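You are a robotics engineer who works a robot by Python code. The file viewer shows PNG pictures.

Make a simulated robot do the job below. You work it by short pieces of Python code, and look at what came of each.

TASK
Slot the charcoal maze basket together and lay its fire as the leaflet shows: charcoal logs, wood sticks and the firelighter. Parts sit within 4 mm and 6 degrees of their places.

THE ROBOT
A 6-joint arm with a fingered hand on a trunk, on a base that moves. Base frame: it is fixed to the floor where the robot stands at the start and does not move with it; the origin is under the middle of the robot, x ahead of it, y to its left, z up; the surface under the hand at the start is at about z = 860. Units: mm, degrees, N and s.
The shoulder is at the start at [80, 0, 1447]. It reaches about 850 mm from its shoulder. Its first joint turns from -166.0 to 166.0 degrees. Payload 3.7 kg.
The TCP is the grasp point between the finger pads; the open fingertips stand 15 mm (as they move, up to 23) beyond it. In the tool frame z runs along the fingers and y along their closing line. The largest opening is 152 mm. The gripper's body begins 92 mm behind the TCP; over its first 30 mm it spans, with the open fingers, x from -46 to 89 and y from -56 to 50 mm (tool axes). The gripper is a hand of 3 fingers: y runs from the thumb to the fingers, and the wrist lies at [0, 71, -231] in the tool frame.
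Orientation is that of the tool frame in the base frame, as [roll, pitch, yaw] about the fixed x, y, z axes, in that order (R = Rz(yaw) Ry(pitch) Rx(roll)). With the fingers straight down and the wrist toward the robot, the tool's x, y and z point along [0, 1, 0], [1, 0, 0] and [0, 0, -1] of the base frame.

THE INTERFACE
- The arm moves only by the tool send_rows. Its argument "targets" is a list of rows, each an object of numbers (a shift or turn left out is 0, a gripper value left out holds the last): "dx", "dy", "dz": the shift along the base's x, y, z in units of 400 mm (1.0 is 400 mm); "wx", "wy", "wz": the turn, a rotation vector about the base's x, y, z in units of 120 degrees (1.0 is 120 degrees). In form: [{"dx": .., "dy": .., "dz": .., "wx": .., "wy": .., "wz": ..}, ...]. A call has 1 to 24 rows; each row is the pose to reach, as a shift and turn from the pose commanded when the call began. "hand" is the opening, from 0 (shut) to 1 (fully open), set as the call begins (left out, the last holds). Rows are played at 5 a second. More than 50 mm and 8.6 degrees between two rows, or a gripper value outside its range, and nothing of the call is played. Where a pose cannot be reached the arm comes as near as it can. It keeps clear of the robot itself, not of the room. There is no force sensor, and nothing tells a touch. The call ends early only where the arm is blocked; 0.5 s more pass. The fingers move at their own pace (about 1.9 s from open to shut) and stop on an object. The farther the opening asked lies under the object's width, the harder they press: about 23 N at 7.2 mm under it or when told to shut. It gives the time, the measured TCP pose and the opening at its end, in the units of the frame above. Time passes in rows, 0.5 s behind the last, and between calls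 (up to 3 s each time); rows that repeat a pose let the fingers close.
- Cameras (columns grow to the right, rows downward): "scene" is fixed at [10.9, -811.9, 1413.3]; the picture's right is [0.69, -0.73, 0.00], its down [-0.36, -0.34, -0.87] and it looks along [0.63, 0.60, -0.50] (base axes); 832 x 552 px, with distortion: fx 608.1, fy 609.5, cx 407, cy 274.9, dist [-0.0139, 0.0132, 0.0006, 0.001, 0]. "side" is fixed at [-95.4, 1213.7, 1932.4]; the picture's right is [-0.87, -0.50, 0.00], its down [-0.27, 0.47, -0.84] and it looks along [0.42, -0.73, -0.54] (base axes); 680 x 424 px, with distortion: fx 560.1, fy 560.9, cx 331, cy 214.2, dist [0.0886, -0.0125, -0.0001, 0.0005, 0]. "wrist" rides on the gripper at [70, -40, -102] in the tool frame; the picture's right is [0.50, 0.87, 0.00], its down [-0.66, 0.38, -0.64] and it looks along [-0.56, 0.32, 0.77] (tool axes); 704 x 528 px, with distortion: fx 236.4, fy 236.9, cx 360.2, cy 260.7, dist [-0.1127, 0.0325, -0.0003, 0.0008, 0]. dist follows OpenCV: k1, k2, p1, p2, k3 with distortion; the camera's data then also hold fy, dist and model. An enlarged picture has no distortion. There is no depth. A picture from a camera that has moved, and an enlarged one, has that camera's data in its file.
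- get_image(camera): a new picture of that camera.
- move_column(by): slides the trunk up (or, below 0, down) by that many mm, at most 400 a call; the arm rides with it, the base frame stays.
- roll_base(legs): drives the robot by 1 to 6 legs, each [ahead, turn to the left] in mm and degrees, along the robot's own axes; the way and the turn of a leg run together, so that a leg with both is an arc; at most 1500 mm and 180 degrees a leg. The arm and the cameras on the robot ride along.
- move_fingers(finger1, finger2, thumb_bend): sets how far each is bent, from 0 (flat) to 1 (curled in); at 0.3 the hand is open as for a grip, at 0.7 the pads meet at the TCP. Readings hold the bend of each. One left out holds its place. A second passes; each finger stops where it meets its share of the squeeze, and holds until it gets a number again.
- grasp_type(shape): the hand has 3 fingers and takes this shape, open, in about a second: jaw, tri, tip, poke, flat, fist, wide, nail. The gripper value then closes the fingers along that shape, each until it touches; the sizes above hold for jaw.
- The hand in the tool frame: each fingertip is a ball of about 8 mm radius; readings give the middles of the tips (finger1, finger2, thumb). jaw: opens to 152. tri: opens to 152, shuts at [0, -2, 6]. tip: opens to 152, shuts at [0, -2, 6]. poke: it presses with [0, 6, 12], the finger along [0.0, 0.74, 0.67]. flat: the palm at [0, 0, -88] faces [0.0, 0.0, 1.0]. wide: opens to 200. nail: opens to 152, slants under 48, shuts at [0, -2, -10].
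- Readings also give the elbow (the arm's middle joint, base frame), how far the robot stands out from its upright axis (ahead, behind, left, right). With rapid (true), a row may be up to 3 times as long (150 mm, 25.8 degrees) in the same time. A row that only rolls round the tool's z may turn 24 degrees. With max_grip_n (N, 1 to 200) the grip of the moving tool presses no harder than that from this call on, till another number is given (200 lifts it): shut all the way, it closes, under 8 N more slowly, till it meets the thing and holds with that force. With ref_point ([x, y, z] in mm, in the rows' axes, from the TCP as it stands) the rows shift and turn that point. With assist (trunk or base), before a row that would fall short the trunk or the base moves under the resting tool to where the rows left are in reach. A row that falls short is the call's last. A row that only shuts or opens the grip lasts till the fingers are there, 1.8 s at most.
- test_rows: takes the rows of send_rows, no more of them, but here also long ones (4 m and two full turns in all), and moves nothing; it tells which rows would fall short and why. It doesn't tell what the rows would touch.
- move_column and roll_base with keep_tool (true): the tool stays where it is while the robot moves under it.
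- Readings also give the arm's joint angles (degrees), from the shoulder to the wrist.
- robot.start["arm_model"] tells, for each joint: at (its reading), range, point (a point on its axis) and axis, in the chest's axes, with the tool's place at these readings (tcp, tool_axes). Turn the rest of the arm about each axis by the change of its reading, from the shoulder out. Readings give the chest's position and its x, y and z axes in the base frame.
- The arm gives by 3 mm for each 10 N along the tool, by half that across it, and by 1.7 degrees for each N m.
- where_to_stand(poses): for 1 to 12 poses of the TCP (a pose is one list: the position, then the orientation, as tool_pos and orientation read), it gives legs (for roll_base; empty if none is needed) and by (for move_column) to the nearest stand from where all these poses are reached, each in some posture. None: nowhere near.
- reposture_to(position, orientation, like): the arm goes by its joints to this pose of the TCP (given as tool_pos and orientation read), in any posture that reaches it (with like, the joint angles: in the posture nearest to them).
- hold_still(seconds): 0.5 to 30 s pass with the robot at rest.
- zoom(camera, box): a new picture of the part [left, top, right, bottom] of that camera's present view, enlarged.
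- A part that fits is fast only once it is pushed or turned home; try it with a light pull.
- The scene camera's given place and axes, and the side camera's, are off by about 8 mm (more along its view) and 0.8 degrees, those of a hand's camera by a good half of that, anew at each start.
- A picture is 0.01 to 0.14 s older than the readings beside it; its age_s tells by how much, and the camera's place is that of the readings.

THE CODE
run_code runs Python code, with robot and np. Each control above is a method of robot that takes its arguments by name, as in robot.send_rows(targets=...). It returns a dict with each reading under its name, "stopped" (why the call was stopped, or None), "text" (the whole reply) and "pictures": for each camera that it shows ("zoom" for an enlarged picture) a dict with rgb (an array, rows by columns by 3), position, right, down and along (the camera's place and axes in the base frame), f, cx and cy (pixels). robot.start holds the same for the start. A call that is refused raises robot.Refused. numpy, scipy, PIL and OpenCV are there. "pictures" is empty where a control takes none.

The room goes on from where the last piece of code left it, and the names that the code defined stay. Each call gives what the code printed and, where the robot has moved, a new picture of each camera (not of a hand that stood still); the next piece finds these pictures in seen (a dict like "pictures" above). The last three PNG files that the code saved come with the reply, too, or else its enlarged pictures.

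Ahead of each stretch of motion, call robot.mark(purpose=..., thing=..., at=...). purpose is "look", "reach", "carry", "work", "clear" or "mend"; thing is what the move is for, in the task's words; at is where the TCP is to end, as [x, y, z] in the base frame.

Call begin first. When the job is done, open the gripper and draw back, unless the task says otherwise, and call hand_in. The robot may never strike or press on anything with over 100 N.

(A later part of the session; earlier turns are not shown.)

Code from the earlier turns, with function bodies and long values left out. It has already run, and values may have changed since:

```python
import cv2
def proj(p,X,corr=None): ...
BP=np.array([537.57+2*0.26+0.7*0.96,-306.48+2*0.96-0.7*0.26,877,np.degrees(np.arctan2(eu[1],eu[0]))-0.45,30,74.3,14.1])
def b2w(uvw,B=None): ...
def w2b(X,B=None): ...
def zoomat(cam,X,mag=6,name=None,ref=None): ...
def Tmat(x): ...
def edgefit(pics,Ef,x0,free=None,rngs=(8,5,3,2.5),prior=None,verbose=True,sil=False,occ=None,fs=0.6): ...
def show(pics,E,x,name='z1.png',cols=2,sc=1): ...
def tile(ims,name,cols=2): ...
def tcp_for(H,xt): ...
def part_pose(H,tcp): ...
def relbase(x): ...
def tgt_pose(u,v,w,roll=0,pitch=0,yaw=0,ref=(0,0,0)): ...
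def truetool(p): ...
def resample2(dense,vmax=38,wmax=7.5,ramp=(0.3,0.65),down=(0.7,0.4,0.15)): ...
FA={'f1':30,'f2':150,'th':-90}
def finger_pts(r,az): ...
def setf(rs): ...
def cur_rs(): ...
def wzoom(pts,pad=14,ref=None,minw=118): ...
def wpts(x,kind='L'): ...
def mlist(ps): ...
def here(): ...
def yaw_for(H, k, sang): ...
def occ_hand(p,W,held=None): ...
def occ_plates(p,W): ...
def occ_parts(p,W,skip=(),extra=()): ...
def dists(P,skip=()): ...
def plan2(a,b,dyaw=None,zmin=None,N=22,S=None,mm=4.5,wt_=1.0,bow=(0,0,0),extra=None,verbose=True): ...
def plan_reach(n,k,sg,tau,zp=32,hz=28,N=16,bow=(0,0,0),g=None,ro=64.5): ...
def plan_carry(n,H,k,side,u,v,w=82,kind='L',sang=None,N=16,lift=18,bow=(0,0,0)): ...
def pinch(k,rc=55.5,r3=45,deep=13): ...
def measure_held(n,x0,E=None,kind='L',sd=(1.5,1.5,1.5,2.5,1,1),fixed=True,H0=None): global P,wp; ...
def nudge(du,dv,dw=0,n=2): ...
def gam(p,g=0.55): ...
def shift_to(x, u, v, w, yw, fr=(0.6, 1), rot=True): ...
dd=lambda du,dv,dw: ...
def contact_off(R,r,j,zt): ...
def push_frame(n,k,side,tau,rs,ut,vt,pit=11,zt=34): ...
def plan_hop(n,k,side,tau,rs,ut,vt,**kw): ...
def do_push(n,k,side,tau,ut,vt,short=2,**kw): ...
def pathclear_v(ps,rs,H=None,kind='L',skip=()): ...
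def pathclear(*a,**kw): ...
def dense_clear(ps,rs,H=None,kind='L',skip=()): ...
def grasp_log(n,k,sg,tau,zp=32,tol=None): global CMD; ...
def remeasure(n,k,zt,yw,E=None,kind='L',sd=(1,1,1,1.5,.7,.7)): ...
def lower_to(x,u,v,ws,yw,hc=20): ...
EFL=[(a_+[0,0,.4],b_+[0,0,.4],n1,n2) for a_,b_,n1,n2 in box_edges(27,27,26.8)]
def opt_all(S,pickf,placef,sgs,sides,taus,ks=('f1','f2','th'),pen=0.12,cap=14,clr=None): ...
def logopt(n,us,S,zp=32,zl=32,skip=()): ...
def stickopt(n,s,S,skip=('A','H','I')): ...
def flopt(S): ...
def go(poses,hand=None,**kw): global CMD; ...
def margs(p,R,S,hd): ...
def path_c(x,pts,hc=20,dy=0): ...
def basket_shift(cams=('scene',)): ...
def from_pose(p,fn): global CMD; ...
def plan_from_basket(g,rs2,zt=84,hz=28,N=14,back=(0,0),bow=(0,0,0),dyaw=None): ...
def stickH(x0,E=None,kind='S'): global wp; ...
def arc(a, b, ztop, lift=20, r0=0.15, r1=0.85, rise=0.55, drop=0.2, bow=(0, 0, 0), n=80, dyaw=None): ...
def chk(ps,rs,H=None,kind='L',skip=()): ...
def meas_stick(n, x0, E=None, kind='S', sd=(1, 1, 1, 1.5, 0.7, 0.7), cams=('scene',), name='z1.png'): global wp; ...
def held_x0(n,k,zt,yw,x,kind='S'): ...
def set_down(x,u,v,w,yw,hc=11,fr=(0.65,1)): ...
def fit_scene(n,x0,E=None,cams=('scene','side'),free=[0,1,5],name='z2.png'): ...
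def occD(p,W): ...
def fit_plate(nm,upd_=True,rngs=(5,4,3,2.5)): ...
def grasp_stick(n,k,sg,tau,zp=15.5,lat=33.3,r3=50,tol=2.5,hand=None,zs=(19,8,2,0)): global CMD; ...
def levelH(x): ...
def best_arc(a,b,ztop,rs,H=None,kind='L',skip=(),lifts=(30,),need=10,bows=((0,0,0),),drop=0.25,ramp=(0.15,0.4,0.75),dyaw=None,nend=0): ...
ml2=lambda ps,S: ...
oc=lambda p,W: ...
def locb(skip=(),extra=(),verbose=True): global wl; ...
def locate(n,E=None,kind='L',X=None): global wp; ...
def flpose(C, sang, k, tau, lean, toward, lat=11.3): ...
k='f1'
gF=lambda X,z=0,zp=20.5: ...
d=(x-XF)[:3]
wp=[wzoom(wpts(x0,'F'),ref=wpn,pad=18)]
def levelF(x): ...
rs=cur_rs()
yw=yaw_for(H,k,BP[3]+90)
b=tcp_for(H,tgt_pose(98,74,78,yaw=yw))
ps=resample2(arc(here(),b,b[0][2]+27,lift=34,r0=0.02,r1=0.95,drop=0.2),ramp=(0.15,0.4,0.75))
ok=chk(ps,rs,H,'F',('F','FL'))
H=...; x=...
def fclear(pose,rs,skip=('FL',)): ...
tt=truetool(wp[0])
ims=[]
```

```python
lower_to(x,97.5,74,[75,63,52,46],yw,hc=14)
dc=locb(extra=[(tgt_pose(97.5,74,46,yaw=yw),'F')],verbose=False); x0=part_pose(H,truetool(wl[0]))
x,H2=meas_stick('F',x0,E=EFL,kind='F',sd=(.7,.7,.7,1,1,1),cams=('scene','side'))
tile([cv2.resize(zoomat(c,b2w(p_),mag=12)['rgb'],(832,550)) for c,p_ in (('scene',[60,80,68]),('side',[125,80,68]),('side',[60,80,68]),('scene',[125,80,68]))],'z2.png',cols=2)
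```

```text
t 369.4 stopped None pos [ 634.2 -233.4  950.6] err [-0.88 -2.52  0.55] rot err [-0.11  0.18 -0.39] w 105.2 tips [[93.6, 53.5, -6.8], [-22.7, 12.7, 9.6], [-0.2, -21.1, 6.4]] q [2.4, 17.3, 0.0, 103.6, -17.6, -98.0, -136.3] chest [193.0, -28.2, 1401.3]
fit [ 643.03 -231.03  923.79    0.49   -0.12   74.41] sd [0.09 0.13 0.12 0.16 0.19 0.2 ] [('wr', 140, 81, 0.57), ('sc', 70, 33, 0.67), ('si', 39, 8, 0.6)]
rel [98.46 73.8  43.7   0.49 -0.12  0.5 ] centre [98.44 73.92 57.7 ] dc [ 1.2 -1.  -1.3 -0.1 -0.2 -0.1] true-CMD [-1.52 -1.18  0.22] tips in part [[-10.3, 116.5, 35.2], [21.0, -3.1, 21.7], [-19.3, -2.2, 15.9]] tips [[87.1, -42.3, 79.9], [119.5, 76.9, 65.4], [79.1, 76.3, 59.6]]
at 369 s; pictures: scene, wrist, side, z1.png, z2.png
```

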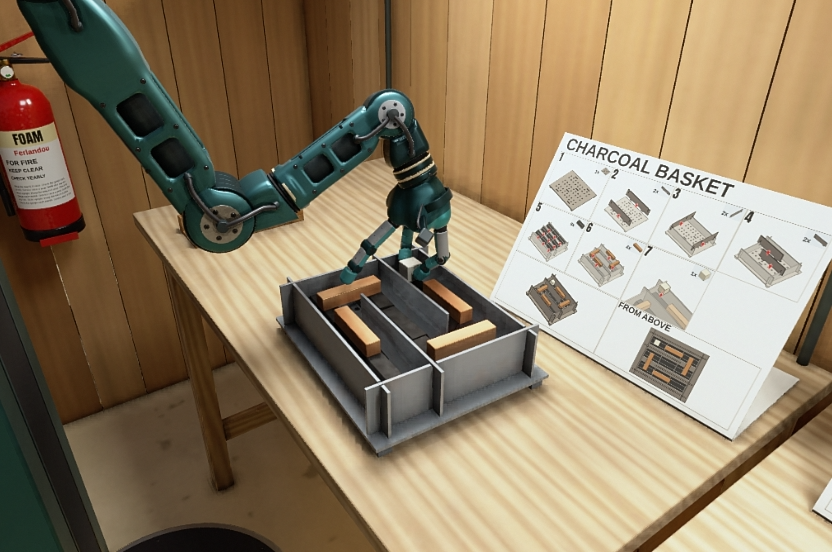

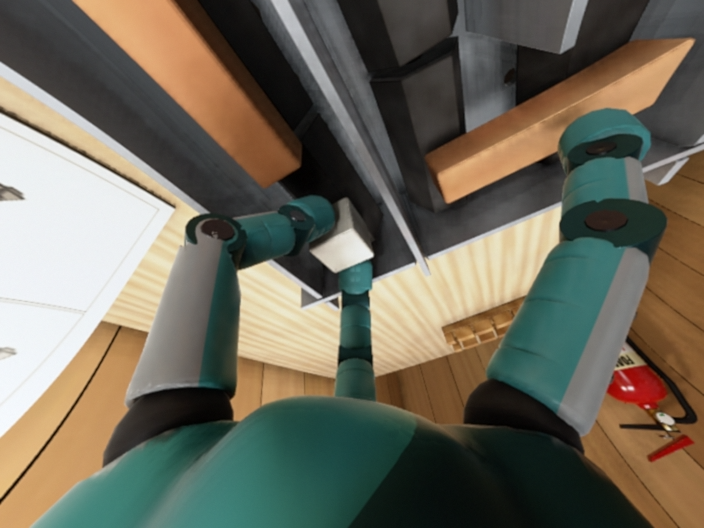

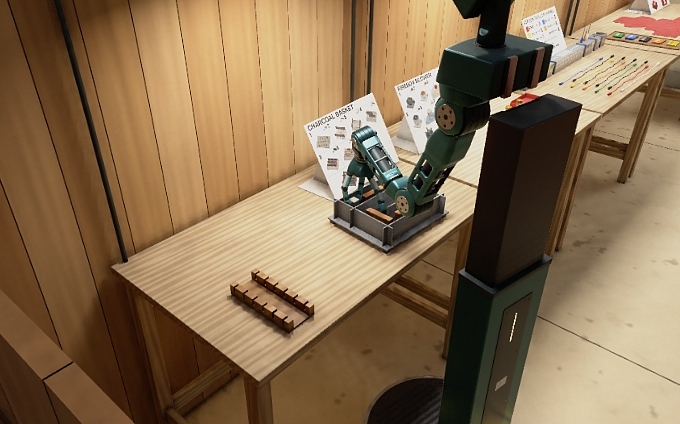

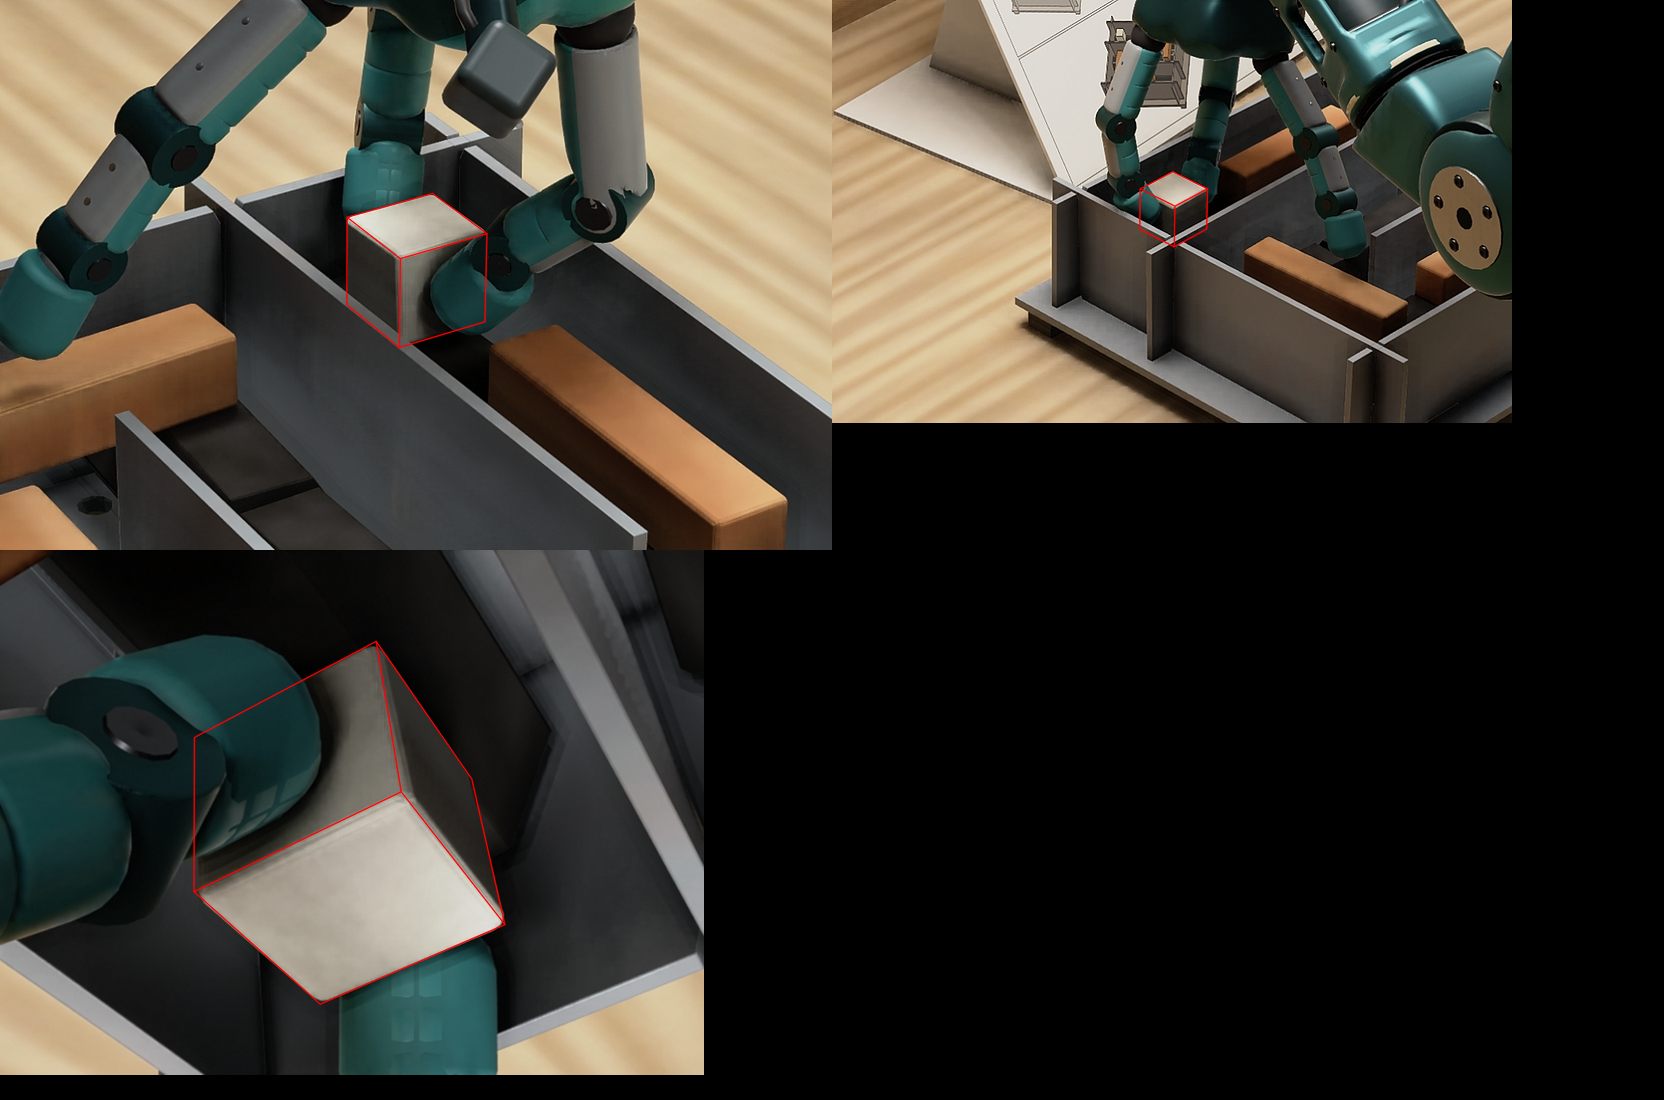

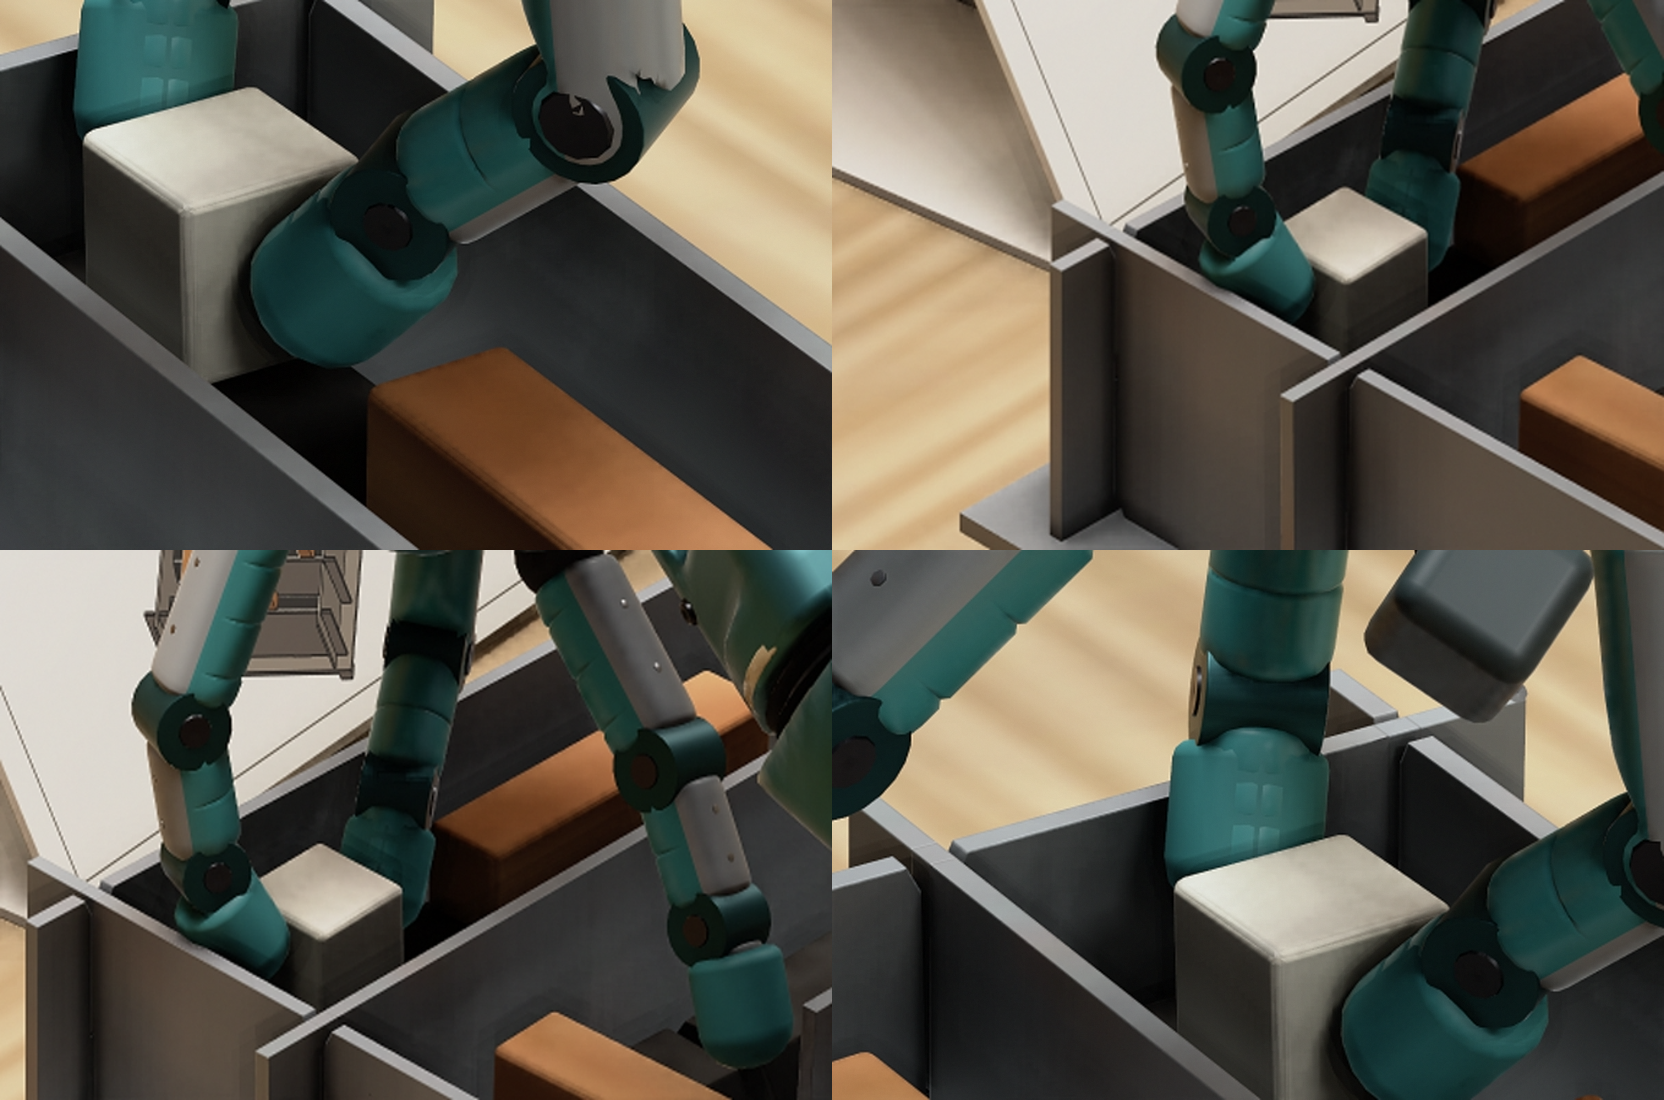

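```python
set_down(x,99.3,73.7,40.3,yw,hc=14,fr=(0.65,1))
dc=locb(extra=[(tgt_pose(99,74,40.3,yaw=yw),'F')],verbose=False); x0=part_pose(H2,truetool(wl[0]))
x,H3=meas_stick('F',x0,E=EFL,kind='F',sd=(.7,.7,.7,1,1,1),cams=('scene','side'),name='z0.png')
tile([cv2.resize(zoomat(c,b2w(p_),mag=12)['rgb'],(832,550)) for c,p_ in (('scene',[75,80,68]),('side',[115,80,68]))],'z2.png',cols=2)
```

```text
t 370.3 stopped None pos [ 634.3 -231.7  946.8] err [-0.81 -1.71  0.15] rot err [-0.21  0.15 -0.2 ] w 104.9 tips [[93.6, 53.5, -6.8], [-22.7, 12.7, 9.6], [-0.2, -21.1, 6.4]] q [2.2, 17.1, 0.0, 103.1, -17.7, -97.4, -136.0] chest [192.8, -28.2, 1401.4]
fit [ 643.8  -230.4   920.71    0.44   -0.71   74.37] sd [0.09 0.12 0.11 0.15 0.18 0.22] [('wr', 141, 79, 0.49), ('sc', 70, 34, 0.67), ('si', 39, 9, 0.7)]
rel [99.28 74.36 40.63  0.44 -0.71  0.46] centre [99.11 74.47 54.63] dc [ 0.5 -0.6  0.3  0.1 -0.1  0. ] true-CMD [-0.81 -1.57  0.27] tips in part [[-10.1, 116.5, 35.1], [21.1, -3.1, 21.2], [-19.3, -2.2, 15.9]] tips [[87.8, -41.7, 76.5], [120.1, 77.4, 62.1], [79.8, 76.8, 56.2]]
at 370 s; pictures: scene, wrist, side, z0.png, z2.png
```

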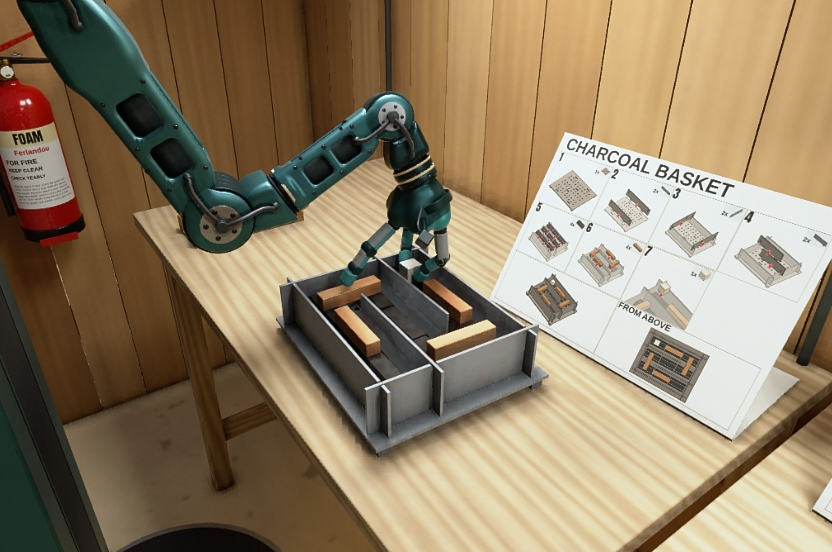

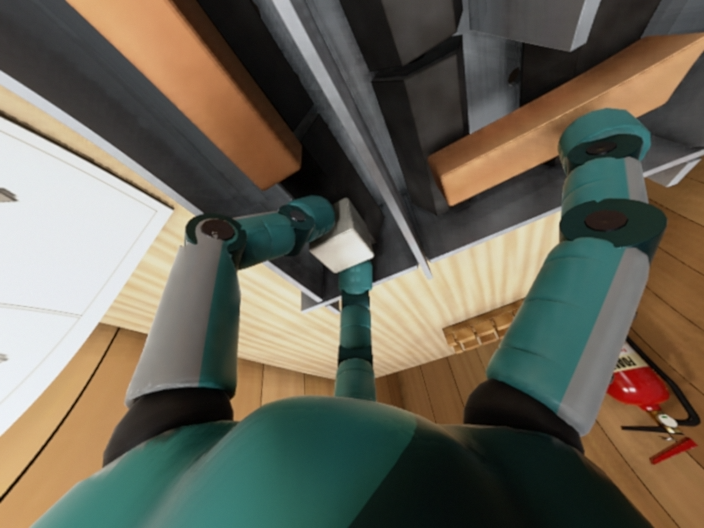

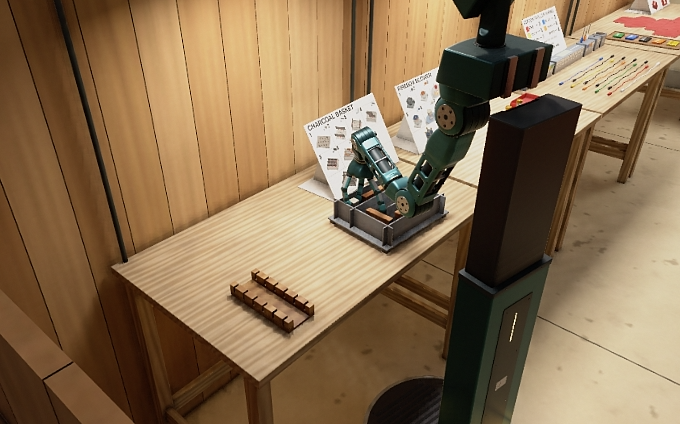

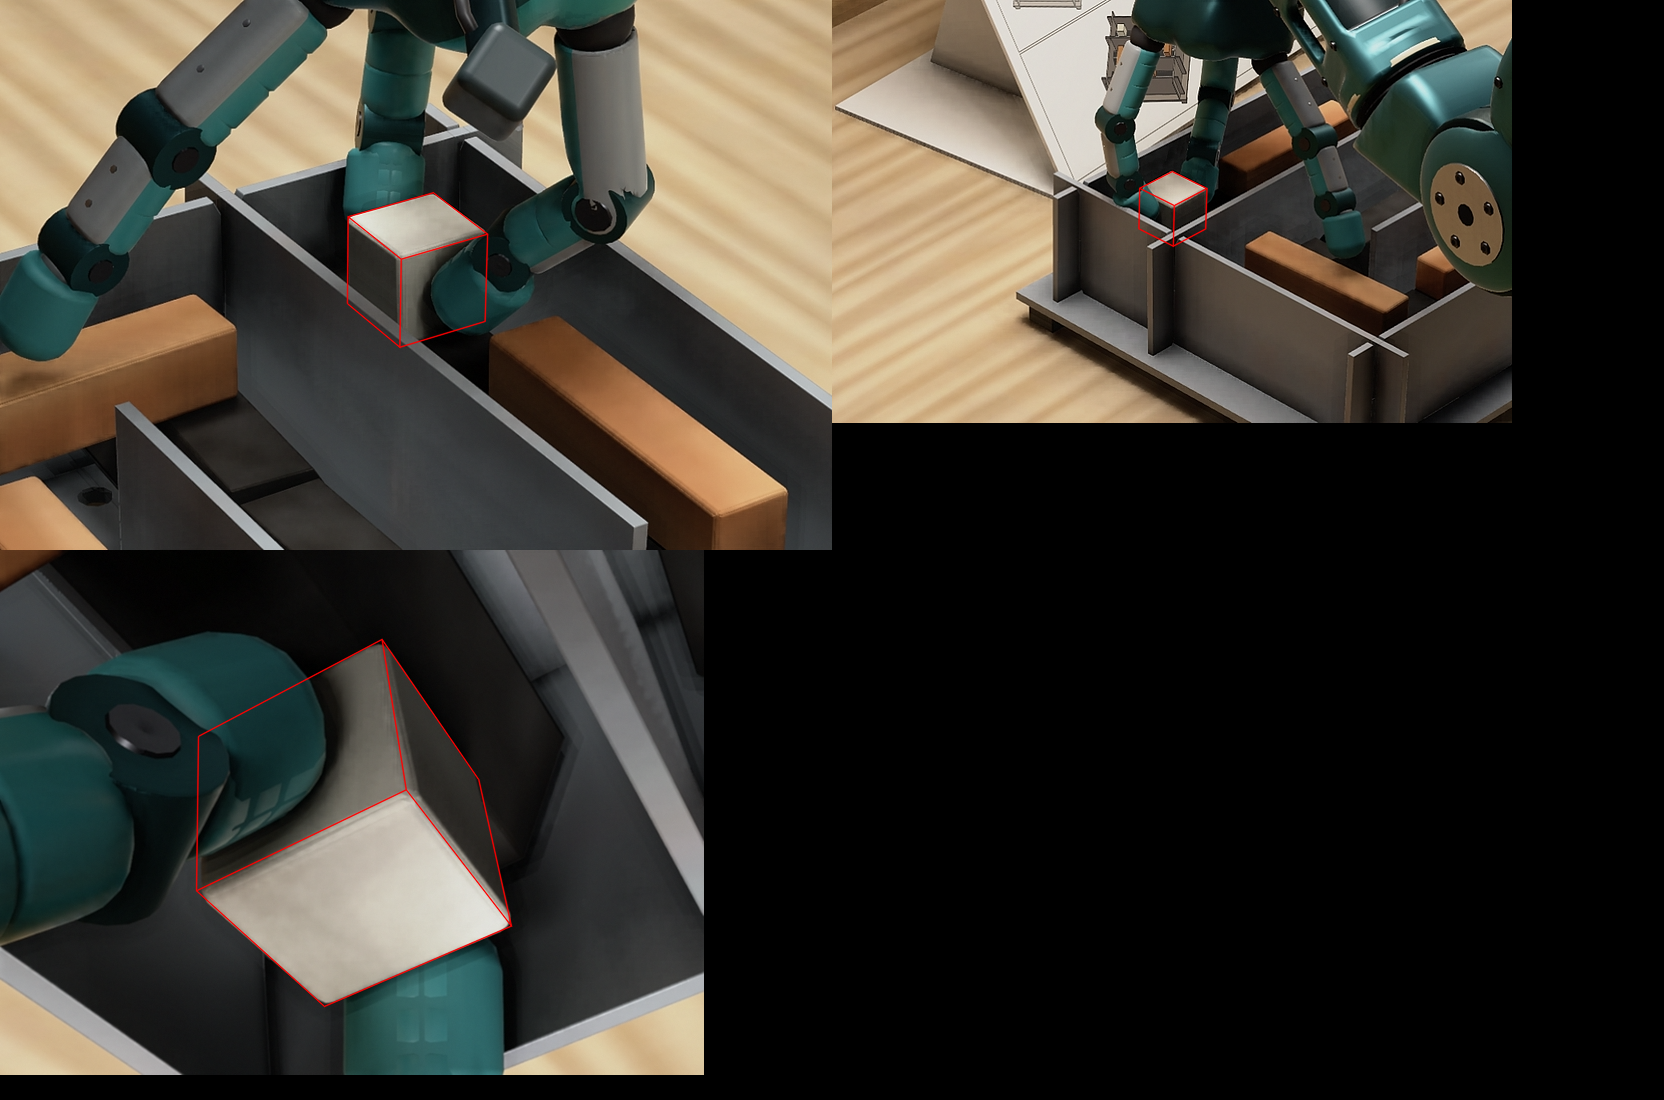

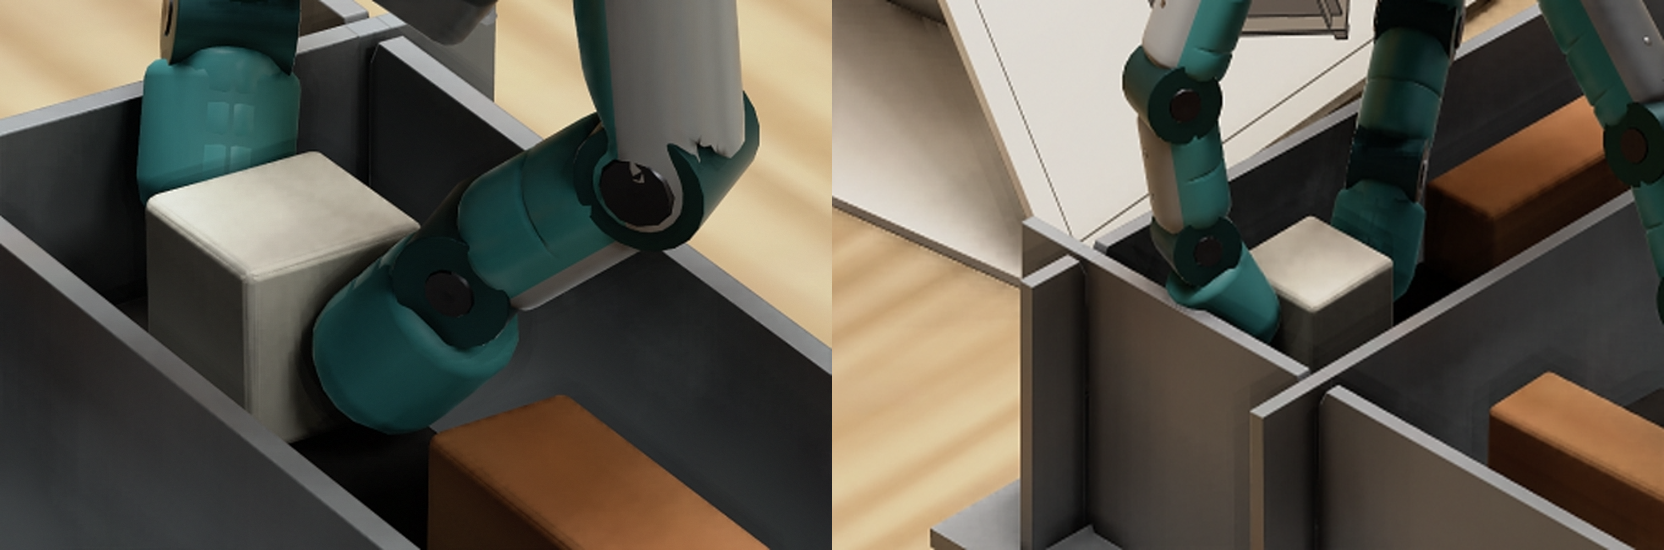

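```python
robot.mark(purpose='clear',thing='firelighter',at=[float(v) for v in here()[0]])
setf({'f2':26.0,'th':24.3})
x,_=meas_stick('F',tgt_pose(99,74.5,40,yaw=yw),E=EFL,kind='F',sd=(1,1,.5,1,1,1.5),cams=('scene','side'),name='z0.png')
tile([cv2.resize(zoomat(c,b2w(p_),mag=12)['rgb'],(832,550)) for c,p_ in (('scene',[75,80,68]),('side',[115,80,68]))],'z2.png',cols=2)
```

```text
t 371.3 stopped None pos [ 634.1 -232.   946.7] err [-1.01 -2.01  0.05] rot err [-0.21  0.15 -0.2 ] w 108.0 tips [[93.6, 53.5, -6.8], [-24.3, 14.1, 6.1], [-0.1, -25.7, 6.1]] q [2.3, 17.1, 0.0, 103.2, -17.6, -97.4, -136.0] chest [193.0, -28.2, 1401.3]
[0.1, 0.6, 0.6] [107.8, 28.1, 25.7]
fit [ 644.9  -231.59  920.32    0.16   -2.5    75.22] sd [0.09 0.11 0.11 0.17 0.14 0.2 ] [('wr', 143, 78, 0.51), ('sc', 70, 37, 0.53), ('si', 39, 10, 0.62)]
rel [98.44 75.76 40.23  0.16 -2.5   1.31] centre [97.83 75.81 54.22] dc [ 0.6 -0.6  0.2  0.1 -0.1  0. ] true-CMD [-1.   -1.85  0.27] tips in part [[-6.7, 117.9, 36.2], [23.6, -2.8, 24.7], [-22.2, -2.8, 16.3]] tips [[87.5, -41.9, 76.5], [121.0, 78.1, 65.9], [75.6, 79.1, 55.6]]
at 371 s; pictures: scene, wrist, side, z0.png, z2.png
```

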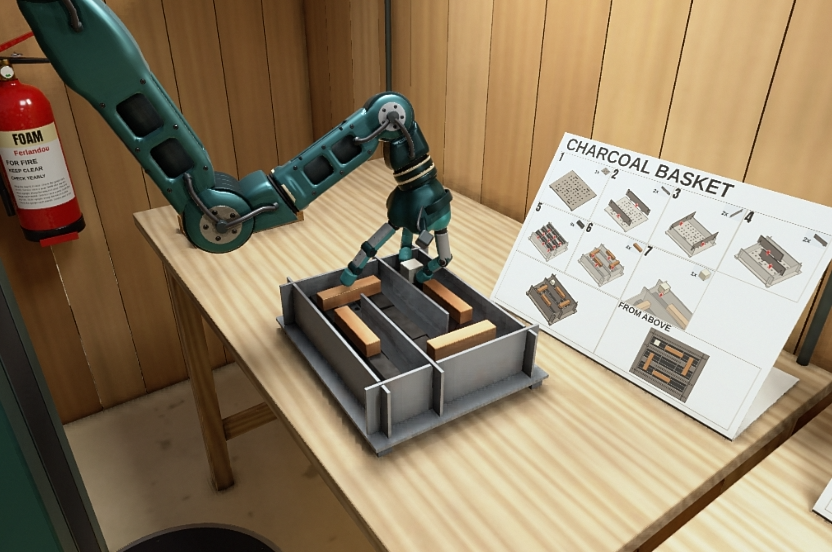

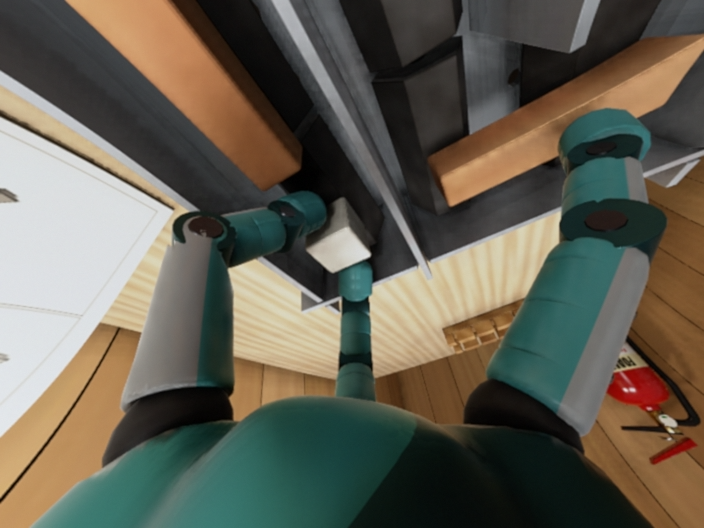

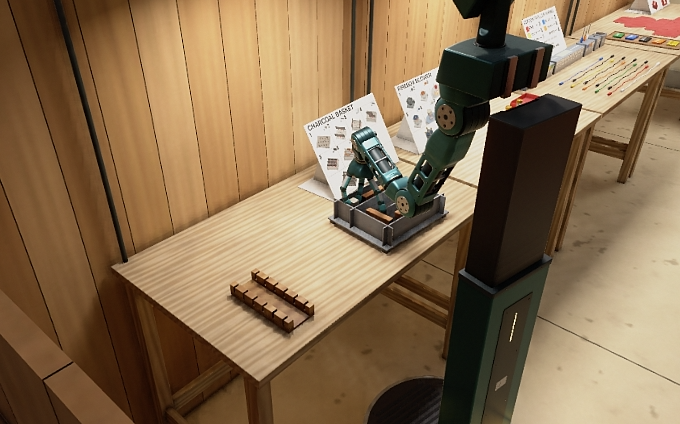

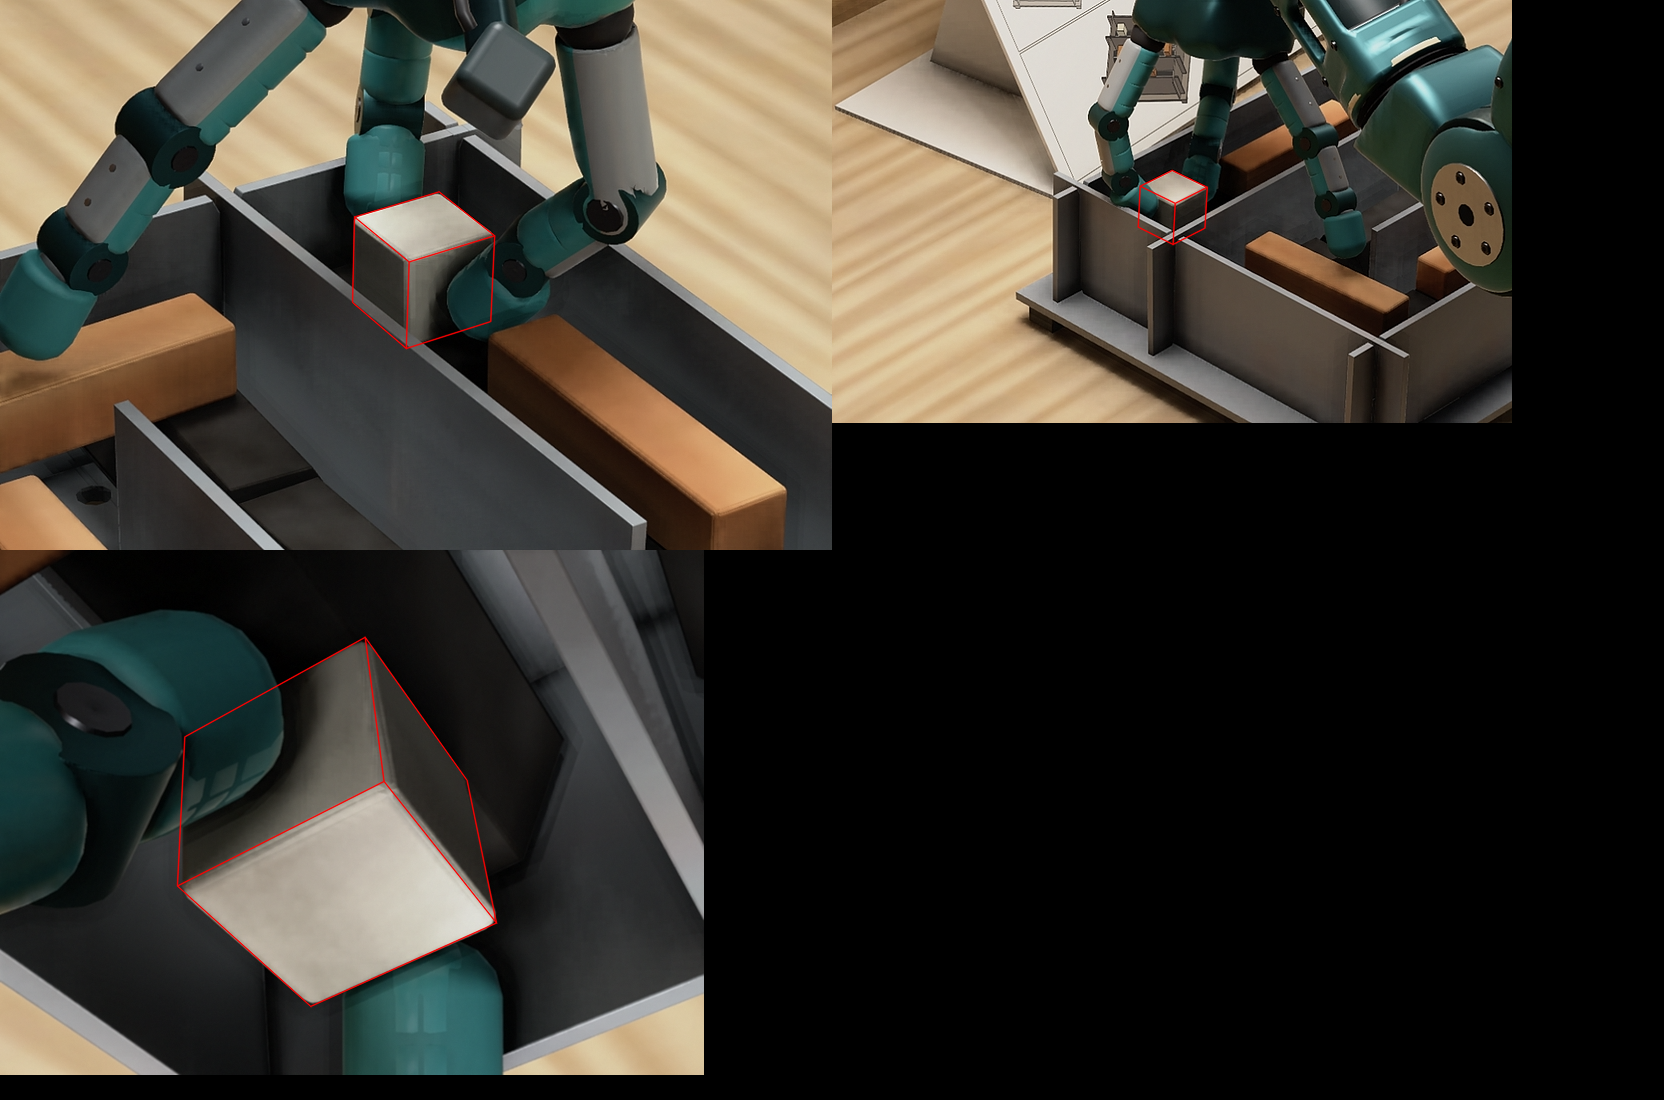

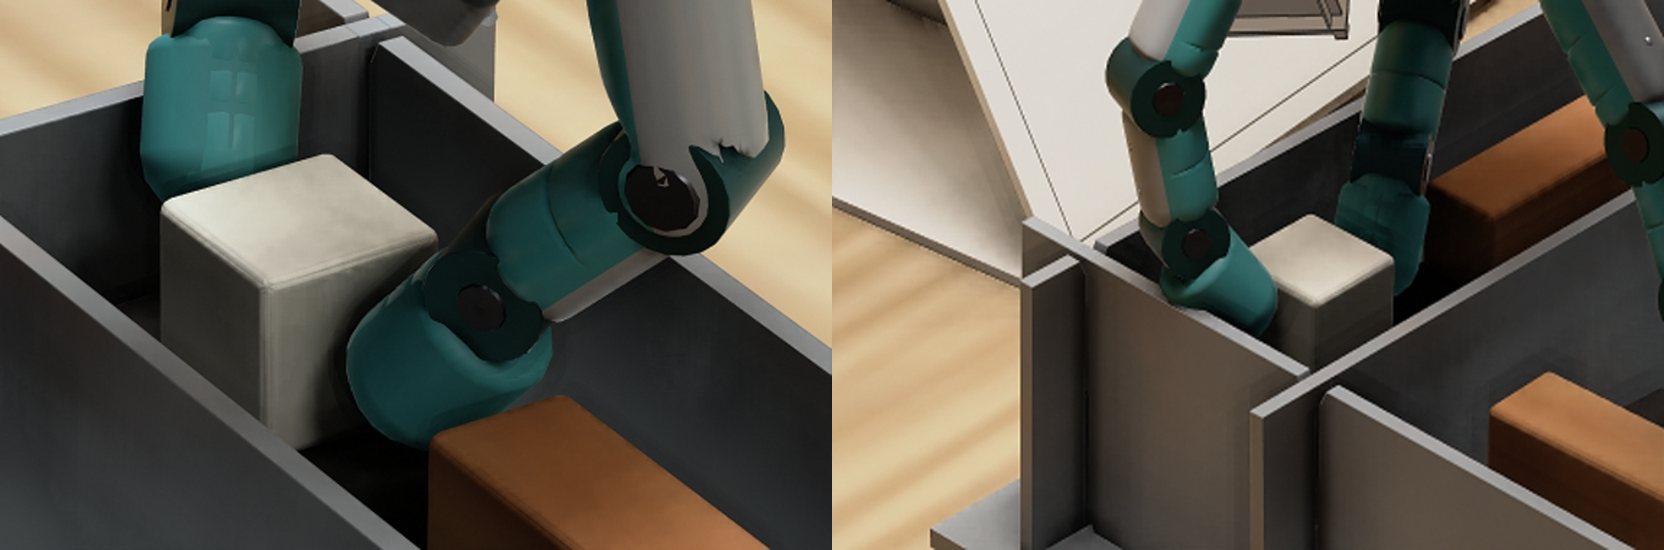

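```python
oc=lambda p,W:occ_hand(p,W)|occ_plates(p,W)|occ_parts(p,W,())
x0=tgt_pose(98.2,75.6,40,yaw=yw+1)
Pq=[zoomat('scene',x0[:3]+[0,0,14],mag=8),zoomat('side',x0[:3]+[0,0,14],mag=8)]
for nm,P_ in (('fixed',Pq),('wrist',wp),('all',Pq+wp)):
    xf=edgefit(P_,lambda y:EFL,x0,free=[0,1,5],rngs=(6,4,3,2.5),occ=oc); print(nm,relbase(xf))
show(Pq+wp,EFL,xf,'z1.png')
```

```text
fit [ 645.05 -232.08  920.08    0.      0.     74.47] sd [0.07 0.08 0.31] [('sc', 89, 57, 0.28), ('si', 51, 16, 0.28)]
fixed [98.01 76.03 40.    0.    0.    0.56]
fit [ 645.01 -231.89  920.08    0.      0.     74.88] sd [0.03 0.04 0.15] [('wr', 141, 85, 0.5)]
wrist [98.19 75.94 40.    0.    0.    0.97]
fit [ 645.01 -231.91  920.08    0.      0.     74.87] sd [0.03 0.04 0.14] [('sc', 88, 52, 0.46), ('si', 51, 15, 0.48), ('wr', 141, 80, 0.59)]
all [98.16 75.95 40.    0.    0.    0.96]
at 371 s; pictures: z1.png
```

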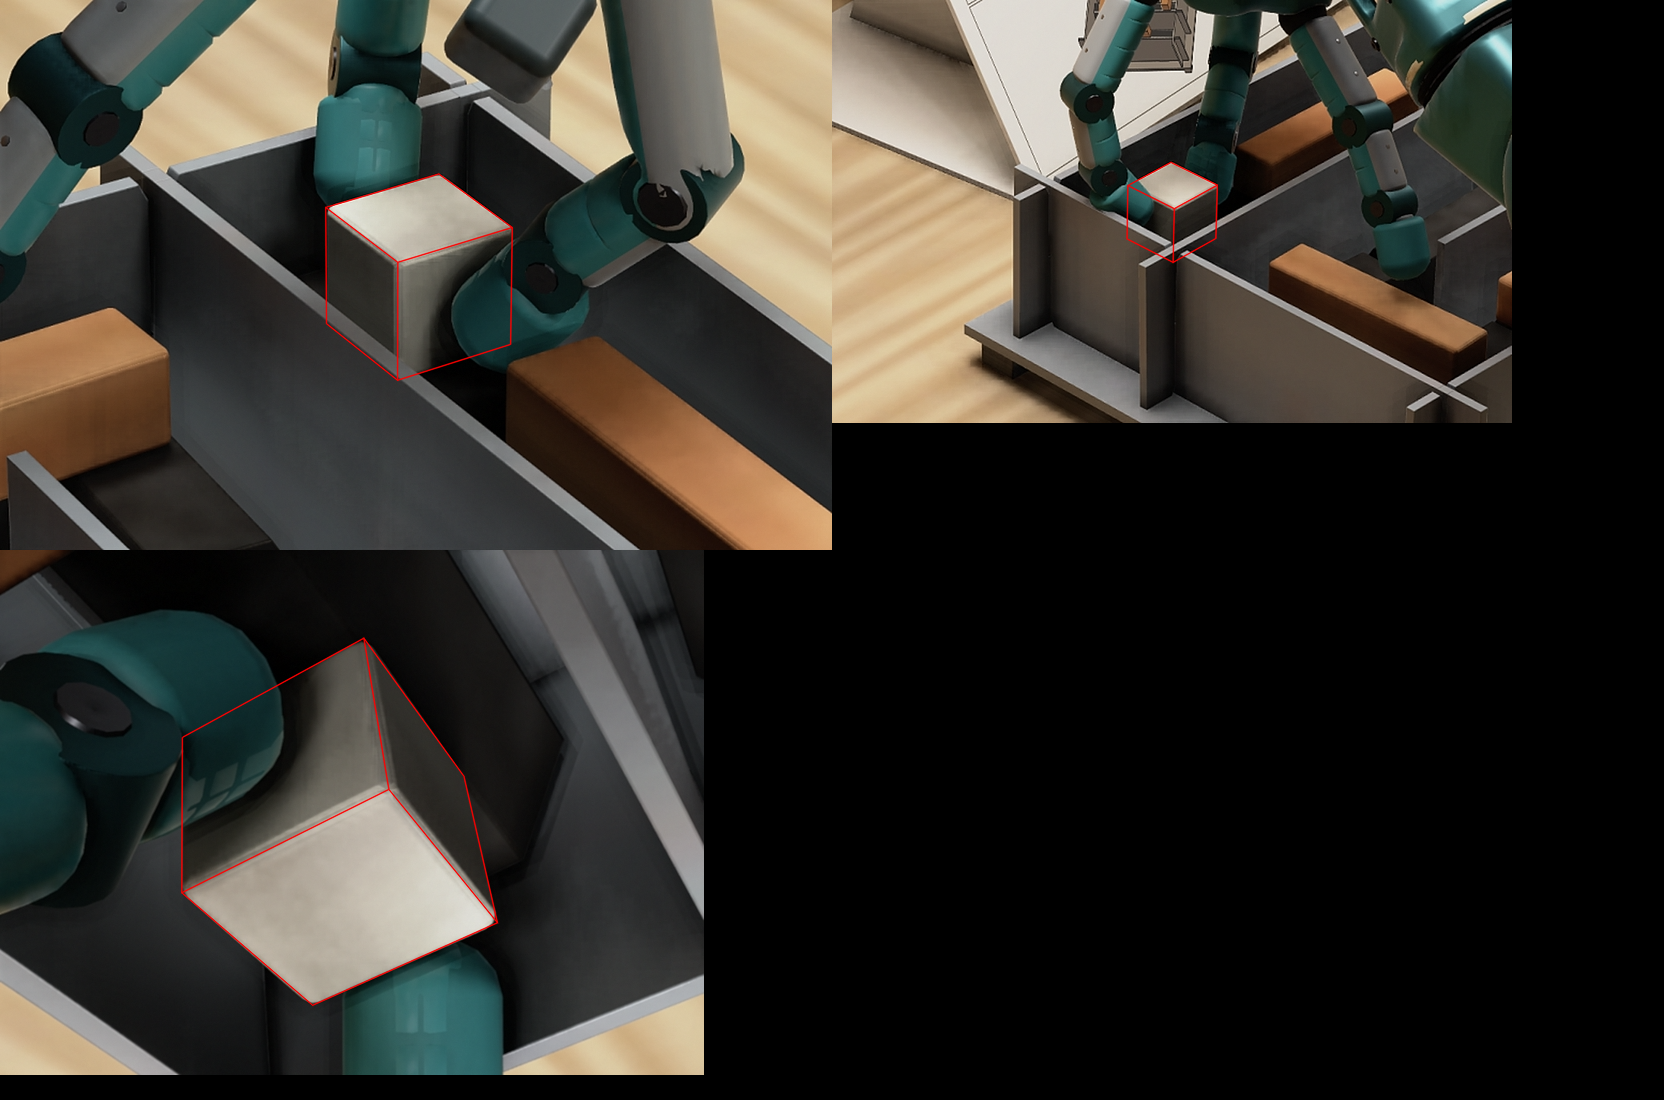

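```python
a=here(); du=b2w([1,0,0])-b2w([0,0,0])
ps=[(a[0]+du*s+[0,0,z],a[1]) for s,z in ((0.3,2.5),(0.6,9),(0.8,20),(0.8,34),(0.8,42))]; print(mlist(ps))
robot.mark(purpose='clear',thing='firelighter',at=[float(v) for v in ps[-1][0]])
go(ps)
dc=locb(verbose=False); wp=[wzoom(wpts(xf,'F'))]; wp[0]['dc']=dc
Pq=[zoomat('scene',xf[:3]+[0,0,14],mag=8),zoomat('side',xf[:3]+[0,0,14],mag=8)]
for nm,P_ in (('fixed',Pq),('wrist',wp),('all',Pq+wp)):
    xg=edgefit(P_,lambda y:EFL,xf,free=[0,1,5],rngs=(12,8,5,3,2.5),occ=oc); print(nm,relbase(xg))
show(Pq+wp,EFL,xg,'z1.png')
```

```text
[17, 16, 13, 11, 9]
t 372.8 stopped None pos [ 632.9 -232.2  987.8] err [-2.43 -2.98 -0.85] rot err [-0.21  0.15 -0.3 ] w 107.9 tips [[93.6, 53.5, -6.8], [-24.3, 14.1, 6.1], [0.1, -25.2, 6.2]] q [2.3, 20.0, 0.0, 108.6, -18.2, -105.3, -138.7] chest [193.0, -28.2, 1401.3]
fit [ 644.95 -232.37  920.08    0.      0.     74.37] sd [0.06 0.07 0.26] [('sc', 90, 71, 0.25), ('si', 51, 21, 0.35)]
fixed [97.7  76.02 40.    0.    0.    0.46]
fit [ 644.54 -232.52  920.08    0.      0.     74.39] sd [0.05 0.03 0.17] [('wr', 139, 65, 0.74)]
wrist [97.45 75.67 40.    0.    0.    0.48]
fit [ 644.72 -232.47  920.08    0.      0.     74.74] sd [0.04 0.04 0.16] [('sc', 88, 66, 0.5), ('si', 51, 20, 0.38), ('wr', 139, 67, 0.73)]
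all [97.54 75.82 40.    0.    0.    0.83]
at 373 s; pictures: scene, wrist, side, z1.png
```

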